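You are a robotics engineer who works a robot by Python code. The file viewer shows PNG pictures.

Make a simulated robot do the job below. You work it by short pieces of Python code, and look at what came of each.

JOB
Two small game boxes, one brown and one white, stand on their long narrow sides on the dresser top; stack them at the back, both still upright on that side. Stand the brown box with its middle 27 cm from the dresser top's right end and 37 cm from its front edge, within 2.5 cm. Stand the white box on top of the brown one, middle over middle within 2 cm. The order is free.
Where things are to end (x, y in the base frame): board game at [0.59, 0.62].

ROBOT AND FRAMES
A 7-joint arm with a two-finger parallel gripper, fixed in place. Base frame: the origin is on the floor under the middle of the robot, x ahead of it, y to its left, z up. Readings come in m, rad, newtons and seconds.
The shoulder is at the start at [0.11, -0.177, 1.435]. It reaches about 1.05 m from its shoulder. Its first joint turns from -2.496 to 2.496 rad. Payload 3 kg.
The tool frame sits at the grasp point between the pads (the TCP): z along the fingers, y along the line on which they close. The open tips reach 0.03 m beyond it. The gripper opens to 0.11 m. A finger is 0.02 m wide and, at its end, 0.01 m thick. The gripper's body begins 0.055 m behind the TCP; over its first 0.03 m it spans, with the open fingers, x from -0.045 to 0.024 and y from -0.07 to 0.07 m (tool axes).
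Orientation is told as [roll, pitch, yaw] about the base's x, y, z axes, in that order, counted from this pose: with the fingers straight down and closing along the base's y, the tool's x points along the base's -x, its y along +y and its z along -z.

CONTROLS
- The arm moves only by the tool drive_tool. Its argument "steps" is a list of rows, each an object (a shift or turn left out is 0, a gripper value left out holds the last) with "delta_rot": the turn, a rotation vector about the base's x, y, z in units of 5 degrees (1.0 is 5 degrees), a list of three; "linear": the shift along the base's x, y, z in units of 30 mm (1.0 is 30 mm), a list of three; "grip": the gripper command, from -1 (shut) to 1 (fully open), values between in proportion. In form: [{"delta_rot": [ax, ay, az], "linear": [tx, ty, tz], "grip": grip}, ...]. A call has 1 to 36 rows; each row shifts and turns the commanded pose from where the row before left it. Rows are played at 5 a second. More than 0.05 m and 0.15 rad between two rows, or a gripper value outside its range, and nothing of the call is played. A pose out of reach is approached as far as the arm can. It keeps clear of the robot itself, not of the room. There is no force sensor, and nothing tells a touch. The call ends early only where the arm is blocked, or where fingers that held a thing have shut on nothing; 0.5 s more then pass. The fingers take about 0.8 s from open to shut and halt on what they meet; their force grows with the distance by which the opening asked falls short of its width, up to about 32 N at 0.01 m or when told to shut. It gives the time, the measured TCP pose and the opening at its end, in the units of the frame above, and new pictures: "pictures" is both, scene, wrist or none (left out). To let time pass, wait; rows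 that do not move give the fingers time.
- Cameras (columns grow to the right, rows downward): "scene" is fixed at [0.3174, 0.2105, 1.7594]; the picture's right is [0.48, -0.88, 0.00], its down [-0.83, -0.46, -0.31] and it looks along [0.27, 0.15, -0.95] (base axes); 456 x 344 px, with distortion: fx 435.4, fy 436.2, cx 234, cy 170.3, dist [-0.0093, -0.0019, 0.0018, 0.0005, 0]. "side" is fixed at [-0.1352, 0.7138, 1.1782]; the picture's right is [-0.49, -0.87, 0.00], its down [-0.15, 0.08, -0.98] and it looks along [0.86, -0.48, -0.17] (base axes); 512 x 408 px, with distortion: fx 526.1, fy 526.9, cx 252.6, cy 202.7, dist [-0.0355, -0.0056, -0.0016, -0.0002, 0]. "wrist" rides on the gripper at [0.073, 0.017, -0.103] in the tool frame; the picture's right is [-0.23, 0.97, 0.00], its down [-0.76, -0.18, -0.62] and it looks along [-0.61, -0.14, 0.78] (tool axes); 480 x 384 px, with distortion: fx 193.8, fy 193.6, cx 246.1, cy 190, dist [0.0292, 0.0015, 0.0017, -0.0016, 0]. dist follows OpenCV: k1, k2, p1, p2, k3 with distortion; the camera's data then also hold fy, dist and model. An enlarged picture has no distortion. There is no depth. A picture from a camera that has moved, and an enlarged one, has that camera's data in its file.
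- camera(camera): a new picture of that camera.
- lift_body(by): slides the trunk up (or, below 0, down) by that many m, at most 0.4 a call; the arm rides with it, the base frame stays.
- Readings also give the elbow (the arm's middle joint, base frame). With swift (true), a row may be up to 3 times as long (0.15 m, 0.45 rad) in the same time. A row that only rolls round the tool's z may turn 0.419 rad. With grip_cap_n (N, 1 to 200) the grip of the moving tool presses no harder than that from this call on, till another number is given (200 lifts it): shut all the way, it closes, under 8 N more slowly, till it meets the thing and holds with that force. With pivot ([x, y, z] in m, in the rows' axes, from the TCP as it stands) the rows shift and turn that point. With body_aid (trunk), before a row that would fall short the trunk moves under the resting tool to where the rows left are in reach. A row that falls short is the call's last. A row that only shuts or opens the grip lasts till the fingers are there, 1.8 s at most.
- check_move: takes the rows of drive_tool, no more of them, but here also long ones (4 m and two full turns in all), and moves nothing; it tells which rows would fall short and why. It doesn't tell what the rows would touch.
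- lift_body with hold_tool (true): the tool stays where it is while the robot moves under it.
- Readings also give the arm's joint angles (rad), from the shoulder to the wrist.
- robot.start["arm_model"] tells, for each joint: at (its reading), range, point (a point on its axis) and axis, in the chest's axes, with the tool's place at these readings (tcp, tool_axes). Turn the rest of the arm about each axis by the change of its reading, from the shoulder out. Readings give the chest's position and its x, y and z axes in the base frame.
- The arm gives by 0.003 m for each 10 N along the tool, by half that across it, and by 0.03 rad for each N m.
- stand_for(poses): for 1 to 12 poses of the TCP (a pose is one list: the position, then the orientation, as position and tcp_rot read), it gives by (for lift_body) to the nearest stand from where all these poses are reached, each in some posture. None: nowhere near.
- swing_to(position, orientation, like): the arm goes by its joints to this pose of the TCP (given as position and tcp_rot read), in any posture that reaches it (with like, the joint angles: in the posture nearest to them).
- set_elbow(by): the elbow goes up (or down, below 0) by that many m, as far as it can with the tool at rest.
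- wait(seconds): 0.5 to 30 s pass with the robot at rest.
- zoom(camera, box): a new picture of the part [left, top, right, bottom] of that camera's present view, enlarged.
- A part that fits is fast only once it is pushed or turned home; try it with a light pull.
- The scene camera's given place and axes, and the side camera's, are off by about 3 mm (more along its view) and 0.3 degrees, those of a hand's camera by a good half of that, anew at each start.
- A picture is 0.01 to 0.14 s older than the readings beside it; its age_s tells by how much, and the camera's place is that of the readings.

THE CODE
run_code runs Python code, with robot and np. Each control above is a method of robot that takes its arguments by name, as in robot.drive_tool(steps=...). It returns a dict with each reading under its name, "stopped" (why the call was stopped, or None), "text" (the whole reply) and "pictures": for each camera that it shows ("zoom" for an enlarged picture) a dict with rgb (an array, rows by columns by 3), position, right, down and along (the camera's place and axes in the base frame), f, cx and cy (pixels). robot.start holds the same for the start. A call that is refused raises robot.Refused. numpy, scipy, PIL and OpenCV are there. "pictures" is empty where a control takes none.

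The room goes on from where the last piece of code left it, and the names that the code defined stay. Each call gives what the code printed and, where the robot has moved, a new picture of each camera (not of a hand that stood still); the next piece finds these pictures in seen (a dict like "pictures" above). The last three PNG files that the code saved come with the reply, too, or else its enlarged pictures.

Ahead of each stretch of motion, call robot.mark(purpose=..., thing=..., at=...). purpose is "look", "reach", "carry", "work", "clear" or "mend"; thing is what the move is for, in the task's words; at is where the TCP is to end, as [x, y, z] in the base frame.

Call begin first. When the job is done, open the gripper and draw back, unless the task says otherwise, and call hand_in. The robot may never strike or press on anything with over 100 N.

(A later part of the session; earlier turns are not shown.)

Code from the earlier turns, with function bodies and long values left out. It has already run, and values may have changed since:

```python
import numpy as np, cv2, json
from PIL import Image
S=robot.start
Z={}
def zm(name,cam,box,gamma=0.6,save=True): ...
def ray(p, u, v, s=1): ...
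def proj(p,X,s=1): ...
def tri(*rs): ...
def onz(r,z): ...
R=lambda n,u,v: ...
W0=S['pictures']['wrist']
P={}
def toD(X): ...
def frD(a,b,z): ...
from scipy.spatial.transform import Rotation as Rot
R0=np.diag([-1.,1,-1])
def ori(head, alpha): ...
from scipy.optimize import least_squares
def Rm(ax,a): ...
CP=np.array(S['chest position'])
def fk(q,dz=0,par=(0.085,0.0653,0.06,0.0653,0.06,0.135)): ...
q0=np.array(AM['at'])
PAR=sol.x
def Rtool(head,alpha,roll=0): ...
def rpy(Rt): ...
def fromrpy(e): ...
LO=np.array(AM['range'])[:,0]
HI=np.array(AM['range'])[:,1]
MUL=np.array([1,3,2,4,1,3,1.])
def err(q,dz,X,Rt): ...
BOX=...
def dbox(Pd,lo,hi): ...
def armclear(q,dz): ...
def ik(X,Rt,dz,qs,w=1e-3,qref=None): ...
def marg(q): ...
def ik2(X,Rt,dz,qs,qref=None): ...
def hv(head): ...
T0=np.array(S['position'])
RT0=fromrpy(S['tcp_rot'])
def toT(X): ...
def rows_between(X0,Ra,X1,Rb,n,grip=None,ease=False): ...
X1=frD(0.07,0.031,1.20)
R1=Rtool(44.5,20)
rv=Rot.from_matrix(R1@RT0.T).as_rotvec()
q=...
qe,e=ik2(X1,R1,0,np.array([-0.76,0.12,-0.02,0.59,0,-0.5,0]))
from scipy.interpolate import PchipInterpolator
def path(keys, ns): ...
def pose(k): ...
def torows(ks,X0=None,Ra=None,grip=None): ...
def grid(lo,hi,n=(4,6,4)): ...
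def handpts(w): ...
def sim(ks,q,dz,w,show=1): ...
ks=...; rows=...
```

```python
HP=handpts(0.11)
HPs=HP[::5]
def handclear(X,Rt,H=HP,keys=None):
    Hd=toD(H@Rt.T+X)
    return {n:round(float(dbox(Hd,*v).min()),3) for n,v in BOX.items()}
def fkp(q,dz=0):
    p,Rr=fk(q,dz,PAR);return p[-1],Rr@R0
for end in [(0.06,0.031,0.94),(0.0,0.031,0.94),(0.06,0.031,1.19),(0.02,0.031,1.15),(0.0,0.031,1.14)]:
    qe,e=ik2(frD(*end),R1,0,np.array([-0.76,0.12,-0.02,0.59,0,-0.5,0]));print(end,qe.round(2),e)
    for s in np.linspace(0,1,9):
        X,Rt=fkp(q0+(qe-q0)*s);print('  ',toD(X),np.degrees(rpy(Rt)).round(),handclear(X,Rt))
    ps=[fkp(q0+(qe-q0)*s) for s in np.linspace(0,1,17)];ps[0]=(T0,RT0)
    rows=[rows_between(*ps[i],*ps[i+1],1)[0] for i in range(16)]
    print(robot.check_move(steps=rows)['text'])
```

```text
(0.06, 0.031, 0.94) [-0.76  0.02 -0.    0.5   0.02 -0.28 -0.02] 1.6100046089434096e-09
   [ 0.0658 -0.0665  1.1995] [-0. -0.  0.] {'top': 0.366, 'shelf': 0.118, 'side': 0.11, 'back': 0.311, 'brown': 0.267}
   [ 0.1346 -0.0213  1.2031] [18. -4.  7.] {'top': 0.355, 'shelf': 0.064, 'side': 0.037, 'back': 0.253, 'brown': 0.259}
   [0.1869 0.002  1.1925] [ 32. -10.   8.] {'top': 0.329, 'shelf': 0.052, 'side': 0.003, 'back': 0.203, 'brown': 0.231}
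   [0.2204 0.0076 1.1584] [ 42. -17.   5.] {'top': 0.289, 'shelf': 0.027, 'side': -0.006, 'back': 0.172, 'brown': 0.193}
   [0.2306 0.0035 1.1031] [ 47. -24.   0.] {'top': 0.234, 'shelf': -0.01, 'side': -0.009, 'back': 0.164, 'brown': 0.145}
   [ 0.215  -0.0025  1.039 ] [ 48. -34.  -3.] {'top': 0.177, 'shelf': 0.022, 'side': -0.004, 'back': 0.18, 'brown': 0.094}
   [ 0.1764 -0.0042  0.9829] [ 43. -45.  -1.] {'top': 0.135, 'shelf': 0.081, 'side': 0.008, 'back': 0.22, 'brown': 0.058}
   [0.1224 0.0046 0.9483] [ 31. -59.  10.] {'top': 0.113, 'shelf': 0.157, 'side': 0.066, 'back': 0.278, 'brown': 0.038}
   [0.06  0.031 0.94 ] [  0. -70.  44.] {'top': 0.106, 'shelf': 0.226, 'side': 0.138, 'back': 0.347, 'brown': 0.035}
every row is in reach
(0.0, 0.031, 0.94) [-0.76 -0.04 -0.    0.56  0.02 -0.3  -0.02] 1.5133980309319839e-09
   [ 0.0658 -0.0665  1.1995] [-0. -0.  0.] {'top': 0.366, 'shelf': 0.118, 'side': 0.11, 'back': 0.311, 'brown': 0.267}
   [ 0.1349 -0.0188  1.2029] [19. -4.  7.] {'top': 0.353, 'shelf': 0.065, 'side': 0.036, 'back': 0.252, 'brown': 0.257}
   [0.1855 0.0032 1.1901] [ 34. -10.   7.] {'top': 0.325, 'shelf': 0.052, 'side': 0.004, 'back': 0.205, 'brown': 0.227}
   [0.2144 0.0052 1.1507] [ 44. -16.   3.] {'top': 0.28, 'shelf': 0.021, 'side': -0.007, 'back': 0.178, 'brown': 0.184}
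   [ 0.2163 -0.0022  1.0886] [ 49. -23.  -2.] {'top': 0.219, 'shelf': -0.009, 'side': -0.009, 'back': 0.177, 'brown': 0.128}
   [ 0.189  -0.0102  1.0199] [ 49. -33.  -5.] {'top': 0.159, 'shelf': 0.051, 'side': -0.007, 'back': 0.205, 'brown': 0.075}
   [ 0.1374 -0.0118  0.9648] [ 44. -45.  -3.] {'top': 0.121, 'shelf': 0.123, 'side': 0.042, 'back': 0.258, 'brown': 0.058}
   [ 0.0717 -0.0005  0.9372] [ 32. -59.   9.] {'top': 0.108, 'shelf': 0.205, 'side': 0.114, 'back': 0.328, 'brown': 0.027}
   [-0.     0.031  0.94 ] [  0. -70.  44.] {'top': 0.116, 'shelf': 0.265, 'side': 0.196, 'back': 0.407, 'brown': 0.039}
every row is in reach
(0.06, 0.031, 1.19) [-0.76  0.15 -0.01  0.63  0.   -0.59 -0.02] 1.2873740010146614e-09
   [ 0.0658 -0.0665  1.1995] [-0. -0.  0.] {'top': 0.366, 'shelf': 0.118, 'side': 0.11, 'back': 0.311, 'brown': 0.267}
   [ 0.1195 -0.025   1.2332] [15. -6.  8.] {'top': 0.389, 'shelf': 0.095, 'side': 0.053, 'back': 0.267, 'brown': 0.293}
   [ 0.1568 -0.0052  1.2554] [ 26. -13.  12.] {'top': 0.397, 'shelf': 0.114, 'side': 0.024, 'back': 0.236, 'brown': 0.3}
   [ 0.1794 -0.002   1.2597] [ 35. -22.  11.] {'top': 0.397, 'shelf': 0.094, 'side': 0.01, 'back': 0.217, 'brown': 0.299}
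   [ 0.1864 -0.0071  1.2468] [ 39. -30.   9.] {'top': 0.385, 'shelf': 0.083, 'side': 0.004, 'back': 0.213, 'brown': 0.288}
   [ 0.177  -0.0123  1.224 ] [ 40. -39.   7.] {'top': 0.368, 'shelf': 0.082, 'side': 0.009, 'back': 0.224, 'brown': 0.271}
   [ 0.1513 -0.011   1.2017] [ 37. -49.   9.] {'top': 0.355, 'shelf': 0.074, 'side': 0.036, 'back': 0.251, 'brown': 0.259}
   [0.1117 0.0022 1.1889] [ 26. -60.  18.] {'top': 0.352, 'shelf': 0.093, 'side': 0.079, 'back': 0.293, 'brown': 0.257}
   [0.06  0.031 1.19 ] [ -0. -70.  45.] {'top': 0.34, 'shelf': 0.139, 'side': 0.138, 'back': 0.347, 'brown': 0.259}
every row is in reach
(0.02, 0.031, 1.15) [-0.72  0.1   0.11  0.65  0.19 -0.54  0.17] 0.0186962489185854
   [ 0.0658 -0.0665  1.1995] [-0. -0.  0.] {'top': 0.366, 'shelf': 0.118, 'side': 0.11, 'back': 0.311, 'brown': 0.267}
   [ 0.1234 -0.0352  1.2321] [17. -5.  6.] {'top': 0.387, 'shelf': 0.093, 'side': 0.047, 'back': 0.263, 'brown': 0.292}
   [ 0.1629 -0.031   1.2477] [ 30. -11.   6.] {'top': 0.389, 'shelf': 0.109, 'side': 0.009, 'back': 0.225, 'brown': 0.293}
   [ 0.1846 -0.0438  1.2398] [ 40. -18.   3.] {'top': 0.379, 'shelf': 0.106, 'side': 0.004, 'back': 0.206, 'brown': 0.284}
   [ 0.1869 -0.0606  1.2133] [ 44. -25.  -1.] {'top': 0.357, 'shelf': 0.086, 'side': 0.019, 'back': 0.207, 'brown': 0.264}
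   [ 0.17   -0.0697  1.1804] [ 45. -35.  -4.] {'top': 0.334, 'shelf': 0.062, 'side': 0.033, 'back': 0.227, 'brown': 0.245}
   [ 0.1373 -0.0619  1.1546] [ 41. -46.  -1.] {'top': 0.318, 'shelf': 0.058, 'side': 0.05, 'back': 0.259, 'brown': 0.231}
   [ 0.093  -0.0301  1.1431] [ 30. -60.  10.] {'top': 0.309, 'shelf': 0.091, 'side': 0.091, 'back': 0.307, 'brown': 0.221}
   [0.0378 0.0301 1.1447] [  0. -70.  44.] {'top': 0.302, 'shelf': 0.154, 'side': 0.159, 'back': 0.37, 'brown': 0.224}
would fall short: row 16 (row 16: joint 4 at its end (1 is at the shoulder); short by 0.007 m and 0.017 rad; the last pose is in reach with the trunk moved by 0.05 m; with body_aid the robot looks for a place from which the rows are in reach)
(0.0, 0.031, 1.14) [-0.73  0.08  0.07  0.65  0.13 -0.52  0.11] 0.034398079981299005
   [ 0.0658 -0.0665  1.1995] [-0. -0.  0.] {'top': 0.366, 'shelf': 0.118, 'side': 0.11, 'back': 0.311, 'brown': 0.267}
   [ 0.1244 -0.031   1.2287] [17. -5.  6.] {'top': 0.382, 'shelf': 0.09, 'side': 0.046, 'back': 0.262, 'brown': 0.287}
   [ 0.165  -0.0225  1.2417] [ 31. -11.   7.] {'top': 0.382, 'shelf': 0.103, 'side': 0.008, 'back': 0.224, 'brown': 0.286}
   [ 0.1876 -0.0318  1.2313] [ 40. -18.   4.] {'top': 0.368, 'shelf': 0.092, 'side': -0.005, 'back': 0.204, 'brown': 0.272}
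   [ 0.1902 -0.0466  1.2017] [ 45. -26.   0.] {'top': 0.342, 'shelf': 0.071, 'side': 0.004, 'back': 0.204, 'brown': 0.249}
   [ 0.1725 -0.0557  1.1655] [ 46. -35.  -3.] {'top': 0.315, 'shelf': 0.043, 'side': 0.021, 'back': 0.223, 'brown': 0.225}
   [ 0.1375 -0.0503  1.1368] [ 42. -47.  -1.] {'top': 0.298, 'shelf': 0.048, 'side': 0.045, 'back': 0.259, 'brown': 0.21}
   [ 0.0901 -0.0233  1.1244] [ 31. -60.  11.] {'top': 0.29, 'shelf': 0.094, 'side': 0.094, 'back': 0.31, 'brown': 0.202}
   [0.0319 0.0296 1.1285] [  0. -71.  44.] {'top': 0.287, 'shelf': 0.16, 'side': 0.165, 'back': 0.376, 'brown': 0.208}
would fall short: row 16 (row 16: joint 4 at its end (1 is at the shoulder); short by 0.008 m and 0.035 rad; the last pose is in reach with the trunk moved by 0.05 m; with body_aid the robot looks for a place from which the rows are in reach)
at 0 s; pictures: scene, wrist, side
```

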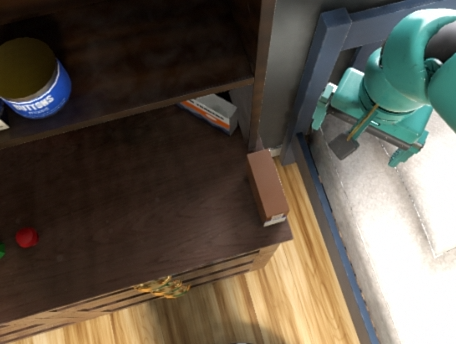

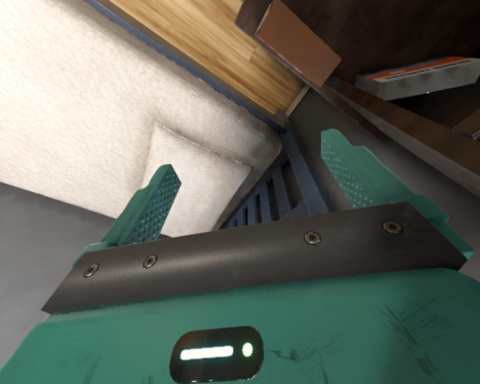

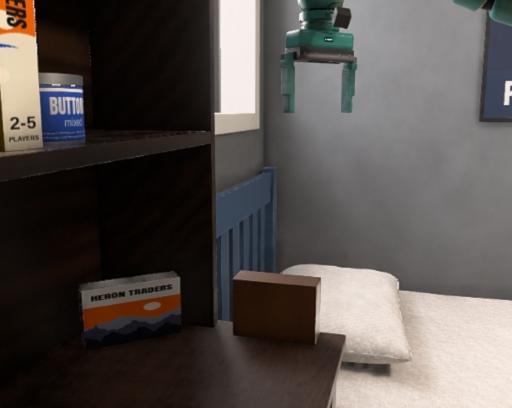

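```python
def optpath(qa,qb,n,wq,dz=0,cl=0.075):
    Q=np.linspace(qa,qb,n+1)
    cache={}
    def ev(q):
        k=q.tobytes()
        if k not in cache:
            X,Rt=fkp(q,dz);Hd=toD(HPs@Rt.T+X)
            c=max(0,cl-dbox(Hd,*BOX['side']).min())+max(0,0.03-dbox(Hd,*BOX['brown']).min())
            cache[k]=(np.r_[X,0.1*Rt.ravel(),wq*q*np.sqrt(MUL)],c)
        return cache[k]
    def f(x):
        Qs=np.vstack([qa,x.reshape(-1,7),qb]);E=[ev(q) for q in Qs]
        F=np.array([e[0] for e in E])
        return np.r_[np.diff(F,axis=0).ravel(),np.diff(F,2,axis=0).ravel(),3*np.array([e[1] for e in E])]
    lo=np.tile(LO+0.03,n-1);hi=np.tile(HI-0.03,n-1)
    s=least_squares(f,np.clip(Q[1:-1].ravel(),lo+1e-4,hi-1e-4),bounds=(lo,hi),max_nfev=30)
    return np.vstack([qa,s.x.reshape(-1,7),qb])
from scipy.interpolate import CubicSpline
CAND={}
for end in [(0.06,0.031,0.935),(0.072,0.031,1.195)]:
  for wq in [0.1,0.18]:
    qe,e=ik2(frD(*end),R1,0,np.array([-0.76,0.12,-0.02,0.59,0,-0.5,0]))
    Q=optpath(q0,qe,8,wq);cs=CubicSpline(np.linspace(0,1,9),Q)
    print(end,wq)
    for q in Q:
        X,Rt=fkp(q);print('  ',q.round(2),toD(X),np.degrees(rpy(Rt)).round(),handclear(X,Rt)['side'])
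    ps=[fkp(cs(s)) for s in np.linspace(0,1,19)];ps[0]=(T0,RT0)
    rows=[rows_between(*ps[i],*ps[i+1],1)[0] for i in range(18)]
    CAND[end[2],wq]=(rows,ps)
    print(robot.check_move(steps=rows)['text'])
```

```text
(0.06, 0.031, 0.935) 0.1
   [ 0.24  0.65 -0.53  0.08  0.37 -0.69  0.95] [ 0.0658 -0.0665  1.1995] [-0. -0.  0.] 0.11
   [ 0.29  0.57 -0.55  0.11  0.27 -0.65  0.76] [ 0.0893 -0.059   1.1552] [10. -1. 10.] 0.09
   [ 0.27  0.47 -0.53  0.17  0.15 -0.65  0.54] [ 0.1057 -0.0507  1.1137] [20. -3. 17.] 0.076
   [ 0.18  0.37 -0.5   0.24  0.03 -0.65  0.3 ] [ 0.1164 -0.041   1.0741] [28. -8. 22.] 0.071
   [ 0.    0.28 -0.43  0.33 -0.03 -0.65  0.09] [ 0.1205 -0.0294  1.0382] [ 33. -17.  23.] 0.07
   [-0.23  0.21 -0.33  0.42 -0.02 -0.62 -0.05] [ 0.1147 -0.0154  1.0082] [ 32. -29.  22.] 0.078
   [-0.44  0.14 -0.22  0.48  0.01 -0.54 -0.1 ] [0.101  0.0001 0.9818] [ 27. -42.  22.] 0.092
   [-0.62  0.07 -0.12  0.51  0.04 -0.42 -0.09] [0.0822 0.016  0.9578] [ 19. -56.  27.] 0.113
   [-0.76  0.02 -0.    0.5   0.02 -0.28 -0.02] [0.06  0.031 0.935] [  0. -70.  44.] 0.138
every row is in reach
(0.06, 0.031, 0.935) 0.18
   [ 0.24  0.65 -0.53  0.08  0.37 -0.69  0.95] [ 0.0658 -0.0665  1.1995] [-0. -0.  0.] 0.11
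   [ 0.24  0.56 -0.5   0.11  0.33 -0.65  0.75] [ 0.0929 -0.0558  1.1498] [12.  3.  9.] 0.085
   [ 0.19  0.47 -0.46  0.15  0.29 -0.65  0.55] [ 0.1083 -0.0443  1.1039] [24.  2. 17.] 0.073
   [ 0.1   0.38 -0.4   0.22  0.25 -0.65  0.35] [ 0.1181 -0.0321  1.0606] [33. -3. 22.] 0.069
   [-0.06  0.29 -0.33  0.32  0.21 -0.65  0.2 ] [ 0.1206 -0.0199  1.0241] [ 37. -12.  22.] 0.069
   [-0.26  0.21 -0.25  0.41  0.18 -0.61  0.09] [ 0.1176 -0.0076  0.9942] [ 36. -25.  19.] 0.074
   [-0.45  0.14 -0.17  0.47  0.14 -0.53  0.02] [0.1065 0.0051 0.9701] [ 32. -39.  18.] 0.086
   [-0.62  0.08 -0.09  0.5   0.09 -0.41 -0.02] [0.0867 0.018  0.9508] [ 23. -55.  22.] 0.109
   [-0.76  0.02 -0.    0.5   0.02 -0.28 -0.02] [0.06  0.031 0.935] [  0. -70.  44.] 0.138
every row is in reach
(0.072, 0.031, 1.195) 0.1
   [ 0.24  0.65 -0.53  0.08  0.37 -0.69  0.95] [ 0.0658 -0.0665  1.1995] [-0. -0.  0.] 0.11
   [ 0.34  0.58 -0.55  0.13  0.36 -0.65  0.77] [ 0.092  -0.0667  1.1969] [14. -4.  9.] 0.089
   [ 0.34  0.49 -0.54  0.19  0.3  -0.65  0.57] [ 0.1099 -0.0658  1.1964] [27. -9. 16.] 0.076
   [ 0.28  0.4  -0.51  0.27  0.26 -0.65  0.36] [ 0.1218 -0.0621  1.1955] [ 39. -18.  19.] 0.071
   [ 0.14  0.33 -0.46  0.35  0.25 -0.65  0.17] [ 0.1285 -0.0529  1.1937] [ 47. -29.  18.] 0.07
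   [-0.1   0.27 -0.37  0.45  0.22 -0.65  0.05] [ 0.1251 -0.0361  1.1925] [ 48. -40.  16.] 0.074
   [-0.34  0.24 -0.26  0.52  0.17 -0.64 -0.01] [ 0.1117 -0.0152  1.1927] [ 41. -51.  17.] 0.087
   [-0.56  0.2  -0.14  0.58  0.1  -0.62 -0.03] [0.0932 0.0075 1.1937] [ 27. -62.  24.] 0.106
   [-0.76  0.16 -0.01  0.62  0.   -0.58 -0.02] [0.072 0.031 1.195] [ -0. -70.  45.] 0.127
every row is in reach
(0.072, 0.031, 1.195) 0.18
   [ 0.24  0.65 -0.53  0.08  0.37 -0.69  0.95] [ 0.0658 -0.0665  1.1995] [-0. -0.  0.] 0.11
   [ 0.25  0.57 -0.5   0.13  0.43 -0.65  0.76] [ 0.1005 -0.0366  1.1912] [19.  0. 12.] 0.076
   [ 0.19  0.47 -0.46  0.2   0.46 -0.65  0.57] [ 0.1184 -0.0101  1.1867] [36. -4. 20.] 0.069
   [ 0.07  0.38 -0.41  0.29  0.46 -0.65  0.41] [0.1316 0.0083 1.1828] [ 47. -14.  22.] 0.069
   [-0.11  0.31 -0.33  0.38  0.43 -0.64  0.3 ] [0.1359 0.0156 1.1802] [ 52. -26.  18.] 0.066
   [-0.29  0.26 -0.26  0.46  0.36 -0.64  0.21] [0.1299 0.0173 1.1807] [ 50. -38.  15.] 0.07
   [-0.46  0.23 -0.17  0.53  0.26 -0.62  0.13] [0.1165 0.0206 1.1836] [ 43. -50.  15.] 0.082
   [-0.62  0.2  -0.09  0.58  0.14 -0.6   0.05] [0.0968 0.0253 1.1886] [ 29. -62.  22.] 0.102
   [-0.76  0.16 -0.01  0.62  0.   -0.58 -0.02] [0.072 0.031 1.195] [ -0. -70.  45.] 0.127
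every row is in reach
at 0 s; pictures: scene, wrist, side
```

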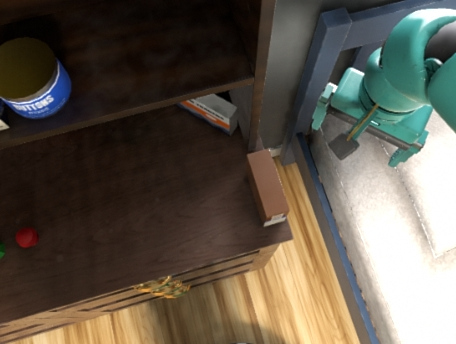

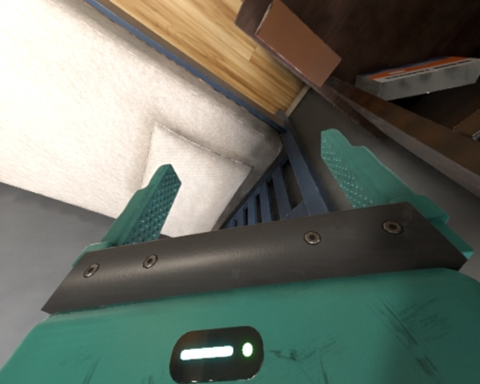

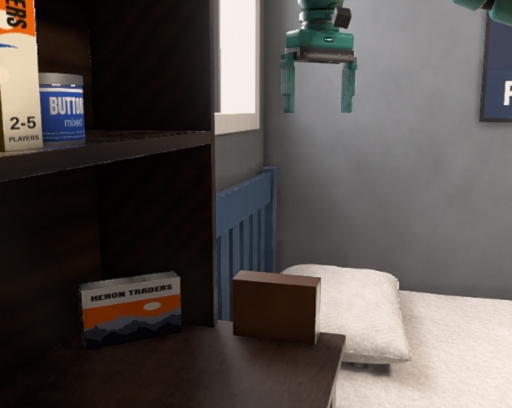

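```python
BOX.pop('brown',None)
qb=np.array([-0.76,0.12,-0.02,0.59,0,-0.5,0])
ks=path([(0.077,0.031,0.882,44.5,20),(0.08,0.04,0.905,44.5,20),(0.15,0.22,0.905,44.5,20),(0.26,0.27,0.898,44.5,20),(0.324,0.27,0.892,44.5,20),(0.324,0.27,0.881,44.5,20)],[2,6,4,3,2])
q=sim(ks,qb,-0.26,0.05)
ks=path([(0.324,0.27,0.881,44.5,20),(0.24,0.25,0.91,44.5,24),(0.25,0.15,0.94,44.5,30),(0.335,0.114,0.935,44.5,33),(0.335,0.114,0.90,44.5,33),(0.29,0.114,0.882,44.5,20),(0.27,0.16,0.99,44.5,20),(0.305,0.27,0.99,44.5,20)],[3,3,3,2,3,3,3])
q=sim(ks,q,-0.26,0.11)
print(robot.stand_for(poses=[list(map(float,np.r_[pose(k)[0],rpy(pose(k)[1])])) for k in [(0.077,0.031,0.882,44.5,20),(0.324,0.27,0.881,44.5,20),(0.335,0.114,0.90,44.5,33),(0.305,0.27,0.99,44.5,20)]])['text'])
```

```text
[ 0.077  0.031  0.882 44.5   20.   ] [-0.76  0.12 -0.01  0.6   0.   -0.52 -0.02] 0.0 [0.094, 0.295, 0.233, 0.449] [0.051, 0.256, 0.115, 0.33]
[ 0.078  0.034  0.897 44.5   20.   ] [-0.77  0.14 -0.01  0.6  -0.   -0.53 -0.01] 0.0 [0.108, 0.286, 0.232, 0.448] [0.061, 0.245, 0.114, 0.329]
[ 0.08   0.04   0.905 44.5   20.   ] [-0.79  0.14 -0.    0.6  -0.02 -0.54 -0.  ] 0.0 [0.114, 0.28, 0.23, 0.446] [0.065, 0.238, 0.111, 0.327]
[ 0.084  0.056  0.905 44.5   20.   ] [-0.83  0.15  0.    0.6  -0.05 -0.54  0.02] 0.0 [0.113, 0.276, 0.226, 0.441] [0.063, 0.235, 0.107, 0.323]
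[ 0.093  0.085  0.905 44.5   20.   ] [-0.91  0.16  0.01  0.59 -0.11 -0.53  0.06] 0.0 [0.111, 0.269, 0.222, 0.433] [0.059, 0.229, 0.1, 0.315]
[ 0.104  0.122  0.905 44.5   20.   ] [-1.01  0.17  0.02  0.56 -0.19 -0.52  0.11] 0.0 [0.109, 0.26, 0.22, 0.422] [0.055, 0.221, 0.101, 0.303]
[ 0.118  0.161  0.905 44.5   20.   ] [-1.1   0.19  0.03  0.54 -0.26 -0.5   0.16] 0.0 [0.107, 0.249, 0.223, 0.408] [0.05, 0.211, 0.116, 0.289]
[ 0.133  0.196  0.905 44.5   20.   ] [-1.17  0.21  0.03  0.5  -0.32 -0.49  0.21] 0.0 [0.107, 0.236, 0.228, 0.392] [0.046, 0.201, 0.137, 0.274]
[ 0.15   0.22   0.905 44.5   20.   ] [-1.2   0.23  0.03  0.47 -0.36 -0.47  0.25] 0.0 [0.107, 0.224, 0.231, 0.376] [0.044, 0.191, 0.154, 0.257]
[ 0.172  0.237  0.904 44.5   20.   ] [-1.22  0.25  0.03  0.43 -0.38 -0.44  0.28] 0.0 [0.106, 0.208, 0.228, 0.354] [0.043, 0.18, 0.167, 0.235]
[ 0.201  0.254  0.902 44.5   20.   ] [-1.23  0.28  0.03  0.38 -0.4  -0.41  0.32] 0.0 [0.105, 0.189, 0.223, 0.324] [0.042, 0.17, 0.17, 0.206]
[ 0.233  0.265  0.9   44.5   20.   ] [-1.23  0.32  0.03  0.33 -0.41 -0.37  0.37] 0.0 [0.1, 0.172, 0.217, 0.293] [0.039, 0.161, 0.173, 0.175]
[ 0.26   0.27   0.898 44.5   20.   ] [-1.22  0.35  0.03  0.27 -0.42 -0.33  0.41] 0.0 [0.093, 0.16, 0.21, 0.266] [0.037, 0.154, 0.176, 0.147]
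[ 0.287  0.27   0.896 44.5   20.   ] [-1.22  0.38  0.04  0.22 -0.44 -0.29  0.46] 0.0 [0.091, 0.149, 0.201, 0.239] [0.035, 0.15, 0.176, 0.12]
[ 0.313  0.27   0.894 44.5   20.   ] [-1.22  0.42  0.05  0.15 -0.48 -0.24  0.52] 0.0 [0.097, 0.14, 0.196, 0.213] [0.034, 0.151, 0.176, 0.095]
[ 0.324  0.27   0.892 44.5   20.   ] [-1.22  0.45  0.05  0.1  -0.53 -0.21  0.58] 0.0 [0.094, 0.137, 0.194, 0.202] [0.031, 0.154, 0.176, 0.083]
[ 0.324  0.27   0.887 44.5   20.   ] [-1.22  0.45  0.06  0.1  -0.54 -0.21  0.59] 0.0 [0.09, 0.141, 0.194, 0.202] [0.027, 0.158, 0.176, 0.083]
[ 0.324  0.27   0.881 44.5   20.   ] [-1.23  0.45  0.06  0.1  -0.55 -0.2   0.61] 0.0 [0.083, 0.147, 0.194, 0.202] [0.02, 0.165, 0.176, 0.083]
[ 0.324  0.27   0.881 44.5   20.   ] [-1.23  0.45  0.06  0.1  -0.55 -0.2   0.61] 0.0 [0.083, 0.147, 0.194, 0.202] [0.02, 0.165, 0.163, 0.083]
[ 0.283  0.267  0.891 44.5   21.126] [-1.19  0.38  0.02  0.23 -0.44 -0.3   0.44] 0.0 [0.09, 0.153, 0.2, 0.242] [0.033, 0.155, 0.16, 0.125]
[ 0.252  0.26   0.9   44.5   22.474] [-1.19  0.34  0.01  0.29 -0.4  -0.36  0.36] 0.0 [0.099, 0.156, 0.203, 0.272] [0.046, 0.15, 0.153, 0.155]
[ 0.24  0.25  0.91 44.5  24.  ] [-1.17  0.34  0.01  0.32 -0.37 -0.4   0.31] 0.0 [0.106, 0.151, 0.198, 0.282] [0.059, 0.143, 0.143, 0.168]
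[ 0.241  0.223  0.922 44.5   25.97 ] [-1.13  0.34  0.01  0.33 -0.31 -0.43  0.25] 0.0 [0.108, 0.135, 0.173, 0.279] [0.077, 0.128, 0.116, 0.166]
[ 0.245  0.181  0.934 44.5   28.207] [-1.05  0.35  0.01  0.35 -0.23 -0.46  0.18] 0.0 [0.107, 0.118, 0.134, 0.273] [0.095, 0.111, 0.074, 0.163]
[ 0.25  0.15  0.94 44.5  30.  ] [-0.99  0.36  0.01  0.34 -0.17 -0.47  0.14] 0.0 [0.107, 0.106, 0.104, 0.266] [0.105, 0.101, 0.043, 0.158]
[ 0.275  0.133  0.939 44.5   31.37 ] [-0.96  0.39  0.01  0.3  -0.13 -0.45  0.12] 0.0 [0.11, 0.088, 0.075, 0.24] [0.108, 0.093, 0.026, 0.133]
[ 0.314  0.119  0.938 44.5   32.519] [-0.93  0.44  0.01  0.21 -0.11 -0.39  0.12] 0.0 [0.127, 0.062, 0.045, 0.199] [0.109, 0.092, 0.012, 0.094]
[ 0.335  0.114  0.935 44.5   33.   ] [-0.92  0.48  0.01  0.14 -0.11 -0.34  0.12] 0.0 [0.144, 0.05, 0.036, 0.177] [0.106, 0.095, 0.007, 0.073]
[ 0.335  0.114  0.919 44.5   33.   ] [-0.92  0.47  0.01  0.14 -0.11 -0.33  0.12] 0.0 [0.134, 0.064, 0.036, 0.177] [0.09, 0.111, 0.007, 0.073]
[ 0.335  0.114  0.9   44.5   33.   ] [-0.92  0.46  0.02  0.14 -0.11 -0.32  0.13] 0.0 [0.123, 0.081, 0.036, 0.177] [0.071, 0.13, 0.007, 0.073]
[ 0.325  0.114  0.891 44.5   29.63 ] [-0.92  0.42  0.02  0.19 -0.11 -0.32  0.13] 0.0 [0.098, 0.104, 0.038, 0.191] [0.055, 0.142, 0.007, 0.083]
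[ 0.306  0.114  0.885 44.5   23.37 ] [-0.93  0.36  0.02  0.26 -0.13 -0.32  0.14] 0.0 [0.073, 0.141, 0.047, 0.217] [0.032, 0.157, 0.007, 0.102]
[ 0.29   0.114  0.882 44.5   20.   ] [-0.94  0.33  0.02  0.29 -0.13 -0.31  0.15] 0.0 [0.065, 0.161, 0.058, 0.236] [0.021, 0.164, 0.007, 0.117]
[ 0.281  0.121  0.91  44.5   20.   ] [-0.95  0.33  0.02  0.31 -0.14 -0.35  0.14] 0.0 [0.08, 0.14, 0.069, 0.245] [0.049, 0.138, 0.014, 0.127]
[ 0.273  0.138  0.962 44.5   20.   ] [-0.98  0.35  0.02  0.33 -0.17 -0.39  0.14] 0.0 [0.099, 0.098, 0.087, 0.253] [0.101, 0.089, 0.031, 0.134]
[ 0.27  0.16  0.99 44.5  20.  ] [-1.02  0.37  0.02  0.33 -0.21 -0.41  0.16] 0.0 [0.112, 0.078, 0.107, 0.256] [0.129, 0.064, 0.053, 0.137]
[ 0.274  0.188  0.99  44.5   20.   ] [-1.06  0.38  0.02  0.31 -0.26 -0.39  0.2 ] 0.0 [0.116, 0.075, 0.128, 0.251] [0.129, 0.062, 0.081, 0.133]
[ 0.287  0.225  0.99  44.5   20.   ] [-1.12  0.41  0.02  0.26 -0.33 -0.37  0.27] 0.0 [0.126, 0.067, 0.159, 0.239] [0.129, 0.058, 0.118, 0.121]
[ 0.305  0.27   0.99  44.5   20.   ] [-1.18  0.46  0.02  0.18 -0.42 -0.32  0.4 ] 0.0 [0.147, 0.058, 0.197, 0.221] [0.129, 0.056, 0.163, 0.102]
by: -0.4
at 0 s; pictures: scene, wrist, side
```

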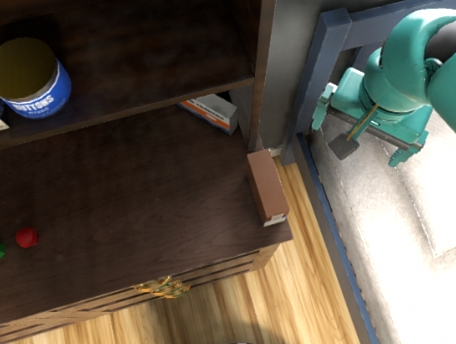

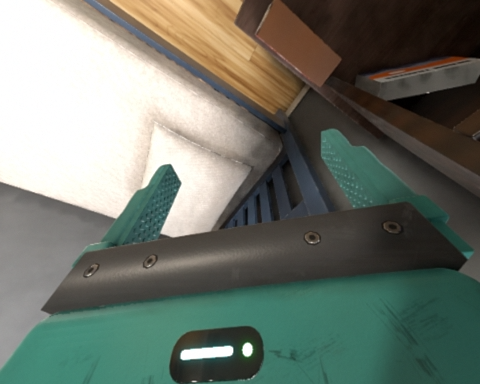

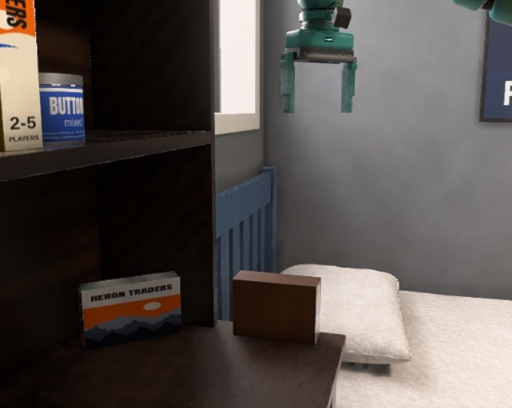

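```python
rows,ps=CAND[0.935,0.1]
print(max(np.linalg.norm(r['delta_rot']) for r in rows)*5,max(np.linalg.norm(r['linear']) for r in rows)*30)
def state(r):
    global LAST
    LAST=r
    X=np.array(r['position']);Rt=fromrpy(r['tcp_rot']);z=Rt[:,2];y=Rt[:,1]
    print('stopped',r['stopped'],'D',toD(X),'head',round(np.degrees(np.arctan2(-y[0],y[1])),2),'alpha',round(np.degrees(np.arcsin(-z[2])),2),'roll',round(np.degrees(np.arcsin(y[2])),2),'w',r['gripper_width'])
    print(r['text'])
    q=np.array(r['joint angles']);dz=r['chest position'][2]-CP[2]
    print('model',toD(fkp(q,dz)[0]),armclear(q,dz))
    return X,Rt
assert max(np.linalg.norm(r['delta_rot']) for r in rows)*5<8.5
robot.mark(purpose='reach',thing='brown game box',at=[float(x) for x in frD(0.077,0.031,0.882)])
r=robot.drive_tool(steps=rows)
X,Rt=state(r)
```

```text
7.15767846558503 23.205818040151133
stopped None D [0.0612 0.0338 0.9363] head 44.33 alpha 20.04 roll 0.12 w 0.1102
t: 5.0
position: [0.536, 0.238, 0.9363]
tcp_rot: [0.006, -1.221, 0.768]
gripper_width: 0.1102
joint angles: [-0.522, 0.005, -0.358, 0.487, -0.075, -0.272, -0.695]
elbow: [0.1759, 0.0123, 0.9715]
joints allow a turn about the tool's z of: [4.189, -4.189]
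trunk travel left (down, up): [-0.741, 0.149]
chest position: [0.0002, -0.0013, 1.3496]
chest axes: [[1.0, 0.0, -0.0008], [0.0, 1.0, 0.0004], [0.0008, -0.0004, 1.0]]
model [0.0608 0.0343 0.9361] {'top': 0.15, 'shelf': 0.282, 'side': 0.249, 'back': 0.465}
at 5 s; pictures: scene, wrist, side
```

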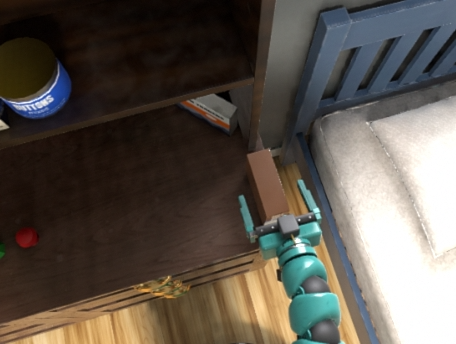

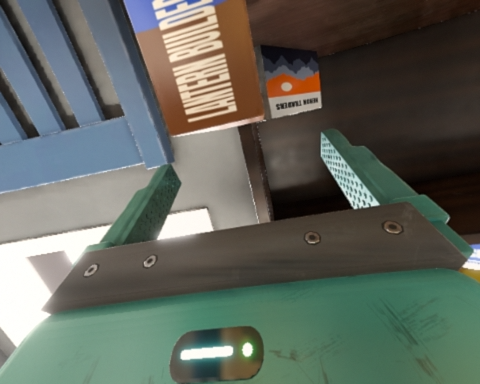

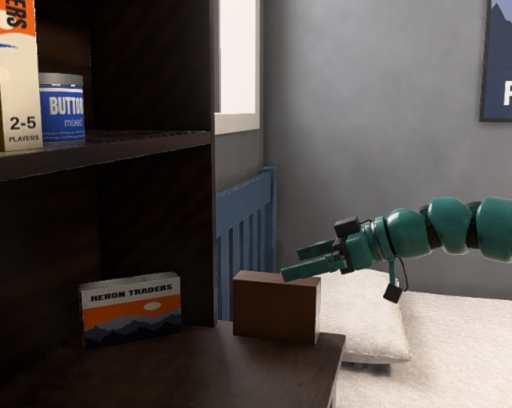

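```python
W1=seen['wrist']
zm('sg2','side',[260,180,440,324],gamma=0.7)
zm('wb','wrist',[110,0,340,184],gamma=0.7)
for k in ['b_top_front_left','b_top_front_right','w_top_front_left','w_top_front_right','w_top_back_left','w_bot_back_left','w_bot_front_left']:
    print(k,proj(Z['wb'],P[k],2))
im=np.array(Image.open('sg2.png'))
for u,v in proj(Z['sg2'],HP@Rt.T+X,2): cv2.circle(im,(int(u),int(v)),1,(255,0,0),-1)
Image.fromarray(im).save('ov.png')
```

```text
sg2 (410, 512, 3) {'position': array([-0.1352,  0.7138,  1.1782]), 'right': array([-0.4857, -0.8741,  0.    ]), 'down': array([-0.1525,  0.0847, -0.9847]), 'along': array([ 0.8607, -0.4782, -0.1745]), 'f': 1484.6, 'cx': -21.1, 'cy': 64.2, 'age_s': 0.04}
wb (384, 480, 3) {'position': array([0.4379, 0.1651, 0.9033]), 'right': array([-0.626 ,  0.7496,  0.2151]), 'down': array([-0.1064, -0.3553,  0.9287]), 'along': array([0.7726, 0.5585, 0.3021]), 'f': 409.4, 'cx': 282.5, 'cy': 394.5, 'age_s': 0.038}
b_top_front_left [[676.8911 499.4078]]
b_top_front_right [[279.1704 586.4764]]
w_top_front_left [[681.1357 494.1134]]
w_top_front_right [[622.0311 510.6975]]
w_top_back_left [[886.4425 444.6536]]
w_bot_back_left [[864.0041 216.1962]]
w_bot_front_left [[632.9546 192.6349]]
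at 5 s; pictures: sg2.png, wb.png, ov.png
```

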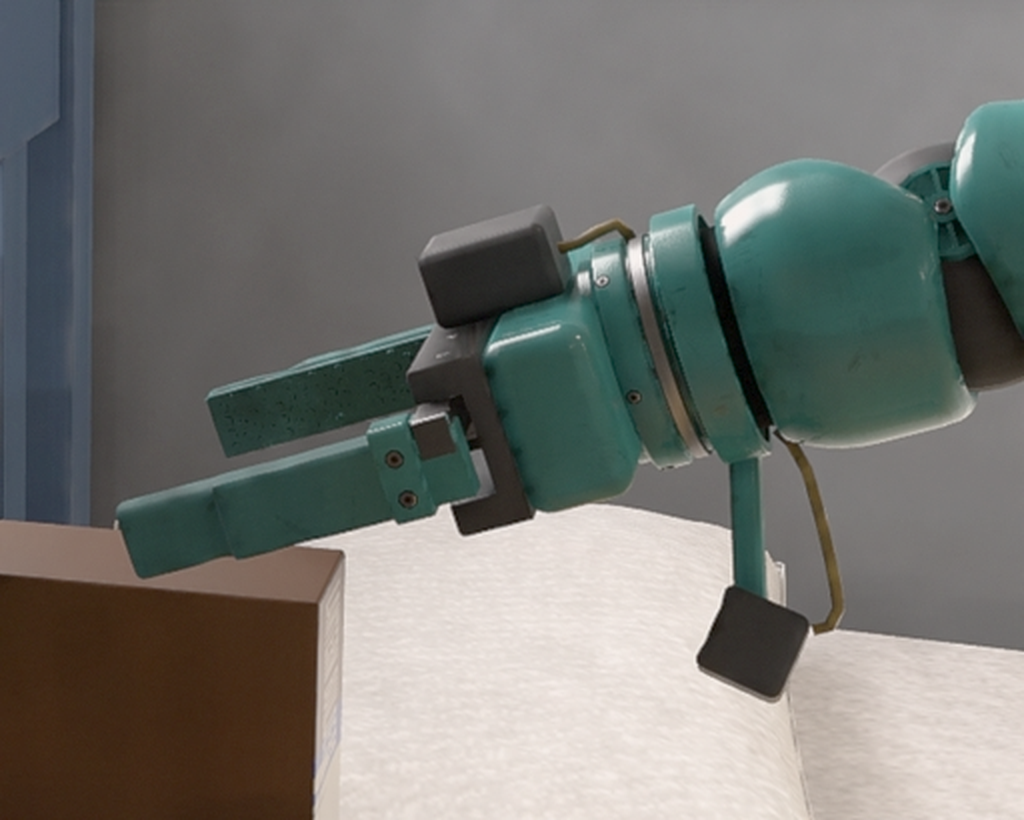

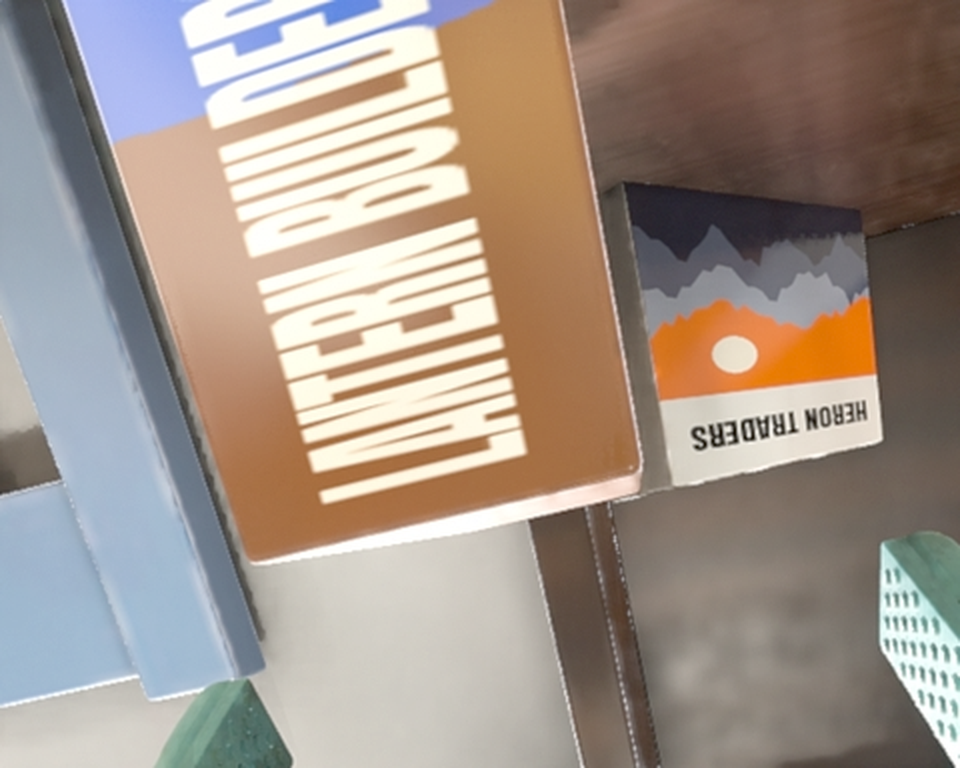

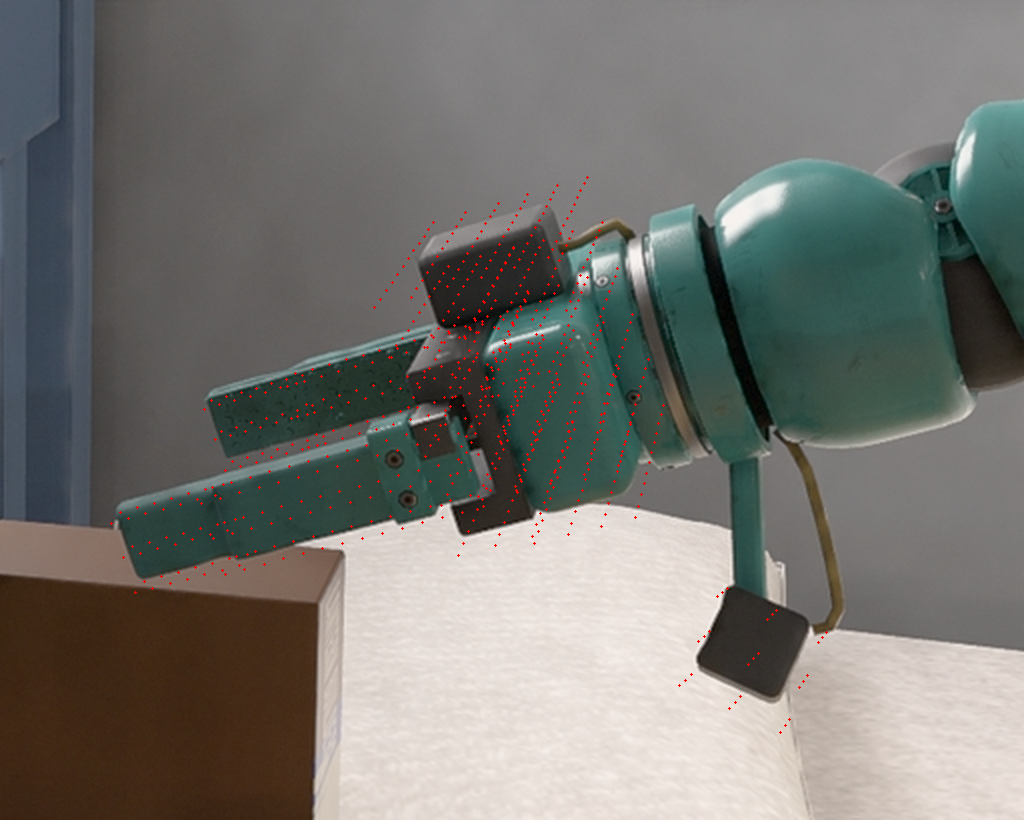

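```python
X_1,Rt_1=X,Rt
zm('cg2','scene',[220,145,350,243],gamma=0.8)
zm('wf','wrist',[130,80,370,272],gamma=0.7)
tips=np.array([[x,y,0.03] for y in(0.065,0.055,-0.055,-0.065) for x in(-0.01,0.01)])
for n,XX,RR in [('cg2',X_1,Rt_1),('wf',X_1,Rt_1),('sg2',X_1,Rt_1),('sg',T0,RT0)]:
    print(n);print(np.c_[tips,proj(Z[n],tips@RR.T+XX,2)].round(3))
```

```text
cg2 (347, 456, 3) {'position': array([0.3174, 0.2105, 1.7594]), 'right': array([ 0.4801, -0.8772,  0.    ]), 'down': array([-0.8339, -0.4564, -0.3103]), 'along': array([ 0.2722,  0.149 , -0.9506]), 'f': 1527.2, 'cx': 48.9, 'cy': 90.5, 'age_s': 0.094}
wf (384, 480, 3) {'position': array([0.4379, 0.1651, 0.9033]), 'right': array([-0.626 ,  0.7496,  0.2151]), 'down': array([-0.1064, -0.3553,  0.9287]), 'along': array([0.7726, 0.5585, 0.3021]), 'f': 389.8, 'cx': 231.6, 'cy': 219.9, 'age_s': 0.038}
cg2
[[ -0.01    0.065   0.03  133.169 355.675]
 [  0.01    0.065   0.03  138.912 395.198]
 [ -0.01    0.055   0.03  167.672 346.335]
 [  0.01    0.055   0.03  172.78  385.989]
 [ -0.01   -0.055   0.03  542.682 244.817]
 [  0.01   -0.055   0.03  540.974 285.876]
 [ -0.01   -0.065   0.03  576.367 235.698]
 [  0.01   -0.065   0.03  574.055 276.881]]
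wf
[[ -0.01    0.065   0.03  813.146 289.966]
 [  0.01    0.065   0.03  818.463 188.318]
 [ -0.01    0.055   0.03  758.659 300.733]
 [  0.01    0.055   0.03  759.062 201.087]
 [ -0.01   -0.055   0.03  220.674 407.039]
 [  0.01   -0.055   0.03  177.925 326.014]
 [ -0.01   -0.065   0.03  176.732 415.721]
 [  0.01   -0.065   0.03  130.884 336.127]]
sg2
[[ -0.01    0.065   0.03  111.472 523.114]
 [  0.01    0.065   0.03  135.663 592.737]
 [ -0.01    0.055   0.03  120.227 512.395]
 [  0.01    0.055   0.03  144.12  581.221]
 [ -0.01   -0.055   0.03  204.524 409.195]
 [  0.01   -0.055   0.03  225.569 470.314]
 [ -0.01   -0.065   0.03  211.242 400.971]
 [  0.01   -0.065   0.03  232.061 461.474]]
sg
[[ -0.01    0.065   0.03  193.649 785.28 ]
 [  0.01    0.065   0.03  237.718 785.854]
 [ -0.01    0.055   0.03  227.551 785.162]
 [  0.01    0.055   0.03  272.048 785.73 ]
 [ -0.01   -0.055   0.03  577.702 783.94 ]
 [  0.01   -0.055   0.03  626.194 784.453]
 [ -0.01   -0.065   0.03  607.6   783.836]
 [  0.01   -0.065   0.03  656.397 784.345]]
at 5 s; pictures: cg2.png, wf.png
```

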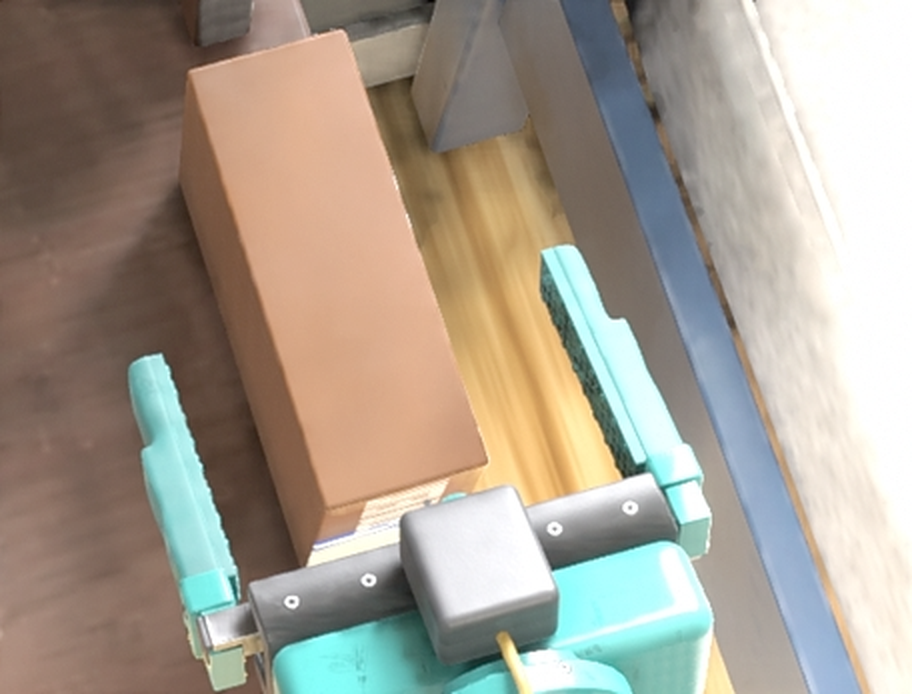

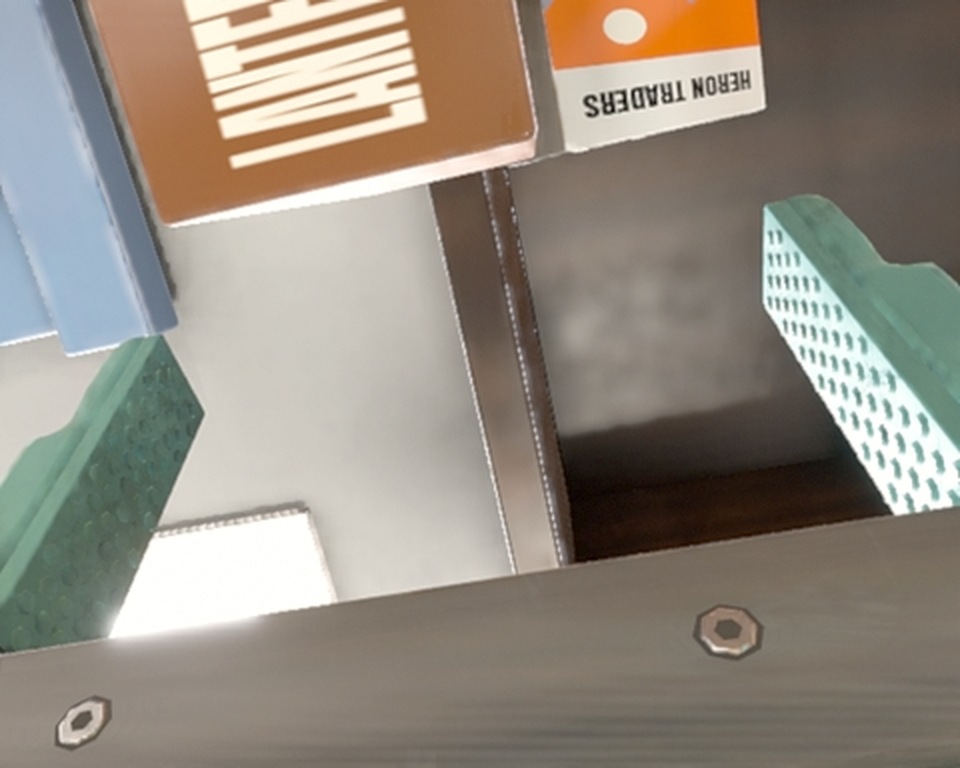

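```python
Z['W0']=W0
POSES={0:(T0,RT0),1:(X_1,Rt_1)}
CAMOF={'sb':'side','sw':'side','ss':'side','sg':'side','sg2':'side','sl':'side','cb':'scene','cw':'scene','cg':'scene','cg2':'scene','ww':0,'W0':0,'wb':1,'wf':1}
def bx(n,l,t,h): return ('box',n,l,t,h)
def tip(i,x,s,o=0): return ('tip',i,x,s,o)
OBS=[(bx('b0',1,1,1),'sb',122,196),(bx('b0',1,1,1),'cb',305,98),(bx('b0',1,1,1),'ww',146,345),(bx('b0',1,1,1),'cg2',189,70),
(bx('b0',1,-1,1),'sb',180,138),(bx('b0',1,-1,1),'cb',451,58),(bx('b0',1,-1,1),'ww',18,508),(bx('b0',1,-1,1),'cg2',345,29),
(bx('b0',-1,-1,1),'sb',721,185),(bx('b0',-1,-1,1),'cb',584,461),(bx('b0',-1,-1,1),'wb',249,564),(bx('b0',-1,-1,1),'cg2',489,464),
(bx('b0',-1,1,1),'sb',689,249),(bx('b0',-1,1,1),'cb',433,503),(bx('b0',-1,1,1),'wb',642,472),
(bx('b0',-1,1,0),'sb',679,647),(bx('b0',-1,1,0),'cb',413,564),(bx('b0',-1,-1,0),'sb',712,565),(bx('b0',-1,-1,0),'cb',548,528),(bx('b0',1,1,0),'sb',124,579),
(bx('w0',-1,1,1),'sw',786,181),(bx('w0',-1,1,1),'cw',528,411),(bx('w0',-1,1,1),'ww',384,487),(bx('w0',-1,1,1),'wb',674,488),
(bx('w0',-1,-1,1),'sw',741,142),(bx('w0',-1,-1,1),'cw',588,322),
(bx('w0',-1,1,0),'sw',794,556),(bx('w0',-1,1,0),'cw',529,547),(bx('w0',-1,1,0),'ww',238,433),(bx('w0',-1,1,0),'wb',622,182),
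(bx('w0',1,1,1),'sw',117,279),(bx('w0',1,1,1),'wb',884,441),(bx('w0',1,-1,1),'sw',96,235),(bx('w0',1,-1,1),'ww',916,504),
(bx('w0',1,1,0),'sw',143,684),(bx('w0',1,1,0),'ww',708,339),(bx('w0',1,1,0),'wb',861,210),
(('pt','corner',0),'sb',890,579),(('pt','corner',0),'cb',607,643),
(('pt','pin',0),'sw',1014,522),(('pt','pin',0),'cw',671,655),(('pt','pin',0),'ww',84,440),
(('pt','pout',0),'sb',17,502),(('pt','pout',0),'cw',727,640),(('pt','pout',0),'ww',46,488),
(('pt','shelf',1),'ss',900,234),(('pt','shelf',1),'cw',712,141),
(tip(1,.01,1),'wf',764,207),(tip(1,-.01,1),'wf',763,304),(tip(1,.01,-1),'wf',162,336),(tip(1,-.01,-1),'wf',205,413),
(tip(1,-.01,1),'cg2',162,353),(tip(1,-.01,-1),'cg2',542,251),(tip(1,.01,-1),'cg2',541,292),
(tip(1,-.01,-1),'sg2',206,399),(tip(1,.01,-1),'sg2',227,457),(tip(1,-.01,1,.01),'sg2',115,511),(tip(1,.01,1,.01),'sg2',139,580),
(tip(0,.01,1),'sg',269,771),(tip(0,-.01,1,.01),'sg',193,770),(tip(0,-.01,-1),'sg',582,768),(tip(0,.01,-1),'sg',628,769),(tip(0,.01,-1,.01),'sg',657,769),
]
V0={'side':(np.zeros(6),[.003,.003,.005,.005,.005,.005]),'scene':(np.zeros(6),[.003,.003,.005,.005,.005,.005]),'wrist':(np.zeros(6),[.0017,.0017,.003,.003,.003,.003]),
'tip':(np.array([0.055,0.03]),[.001,.001]),'zt':(np.array([0.804]),[1]),
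'b':(np.array([.14,.05,.099]),[1]*3),'w':(np.array([.159,.033,.099]),[1]*3),'b0':(np.array([.112,.031,0]),[1]*3),'w0':(np.array([.341,.111,.75]),[1]*3),
'corner':(np.zeros(3),[1]*3),'pin':(np.array([.223,.037,0]),[1]*3),'pout':(np.array([.223,.019,0]),[1]*3),'shelf':(np.array([.223,.039,1.123]),[1]*3)}
def corr(n,V):
    p=dict(Z[n]);c=CAMOF[n]
    M=np.stack([p['right'],p['down'],p['along']],1);o=np.array(p['position'])
    v=V[c] if isinstance(c,str) else V['wrist']
    o=o+M@v[:3];M=M@Rot.from_rotvec(v[3:]).as_matrix()
    if not isinstance(c,str):
        v=V.get('p%d'%c,np.zeros(6));Q=Rot.from_rotvec(v[3:]).as_matrix();X=POSES[c][0]
        o=X+v[:3]+Q@(o-X);M=Q@M
    p.update(position=o,right=M[:,0],down=M[:,1],along=M[:,2]);return p
def point(f,V):
    if f[0]=='box':
        _,n,l,t,h=f;a,b,y=V[n][:3];L,T,H=V[n[0]]
        z0=V['zt'][0] if len(V[n])==3 else V[n][3]
        return frD(a+l*L/2*np.cos(y)-t*T/2*np.sin(y),b+l*L/2*np.sin(y)+t*T/2*np.cos(y),z0+h*H)
    if f[0]=='pt':
        a,b,z=V[f[1]];return frD(a,b,z if f[2] else V['zt'][0])
    _,i,x,s,o=f;v=V['p%d'%i];X,Rt=POSES[i]
    return X+v[:3]+Rot.from_rotvec(v[3:]).as_matrix()@Rt@np.array([x,s*(V['tip'][0]+o),V['tip'][1]])
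def ba():
    for i in POSES: V0.setdefault('p%d'%i,(np.zeros(6),[.001]*3+[.002]*3))
    ks=list(V0);x0=np.concatenate([V0[k][0] for k in ks]);sg=np.concatenate([V0[k][1] for k in ks]);cut=np.cumsum([len(V0[k][0]) for k in ks])[:-1]
    un=lambda x:dict(zip(ks,np.split(x,cut)))
    def f(x):
        V=un(x);C={n:corr(n,V) for n in set(o[1] for o in OBS)}
        return np.r_[np.concatenate([(proj(C[n],point(ft,V),2)[0]-[u,v])/2.0 for ft,n,u,v in OBS]),(x-x0)/sg]
    s=least_squares(f,x0,loss='soft_l1',x_scale=0.01,max_nfev=25)
    sd=un(np.sqrt(np.diag(np.linalg.inv(s.jac.T@s.jac))));V=un(s.x)
    for k in ks: print(k,V[k],sd[k])
    e=np.linalg.norm(s.fun[:2*len(OBS)].reshape(-1,2),axis=1)*2
    print('rms',np.sqrt((e**2).mean()),[(OBS[i],round(e[i],1)) for i in np.where(e>6)[0]])
    return V
V=ba()
for n,u,v in [('ww',548,652),('ww',628,573),('ww',880,348),('ww',958,276),('sw',110,549),('sw',0,622),('sl',0,727),('wb',870,235),('wb',959,214)]:
    print(n,toD(onz(ray(corr(n,V),u,v,2),V['zt'][0])))
```

```text
side [-0.0015  0.0013 -0.0008 -0.0024  0.0016  0.0002] [0.0023 0.0021 0.0031 0.0023 0.0025 0.0012]
scene [-0.0004 -0.0002 -0.0024  0.0012  0.0011 -0.0018] [0.002  0.002  0.0032 0.0022 0.0022 0.0027]
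wrist [ 0.0011 -0.0015  0.0025 -0.0005  0.0007 -0.    ] [0.0004 0.0007 0.0011 0.0019 0.002  0.0018]
tip [0.0559 0.0294] [0.0003 0.0009]
zt [0.7999] [0.0013]
b [0.1395 0.0491 0.0994] [0.0006 0.0004 0.0005]
w [0.1594 0.0339 0.0993] [0.0007 0.0005 0.0005]
b0 [0.1141 0.0293 0.0037] [0.0009 0.0008 0.0033]
w0 [0.3424 0.11   0.7486] [0.0014 0.0011 0.0036]
corner [ 0.0007 -0.0017 -0.    ] [0.0011 0.0013 1.    ]
pin [ 0.2255  0.0358 -0.    ] [0.0012 0.0011 1.    ]
pout [ 0.2256  0.0176 -0.    ] [0.0012 0.001  1.    ]
shelf [0.2251 0.0375 1.1204] [0.0012 0.0011 0.0012]
p0 [ 0.0003 -0.0004  0.     -0.     -0.0007  0.0004] [0.0009 0.0009 0.0008 0.0016 0.0019 0.0018]
p1 [-0.0003  0.0002  0.      0.0001  0.0006  0.0002] [0.0009 0.0008 0.0009 0.0017 0.0019 0.0017]
rms 1.807311542559054 [((('box', 'w0', 1, 1, 0), 'ww', 708, 339), np.float64(6.7))]
ww [0.4423 0.0854 0.7999]
ww [0.4398 0.119  0.7999]
ww [0.4408 0.2066 0.7999]
ww [0.4403 0.2306 0.7999]
sw [0.4415 0.1133 0.7999]
sw [0.442  0.1577 0.7999]
sl [0.4423 0.3056 0.7999]
wb [0.4412 0.1944 0.7999]
wb [0.4474 0.2403 0.7999]
at 5 s; pictures: none, as the robot has not moved
```

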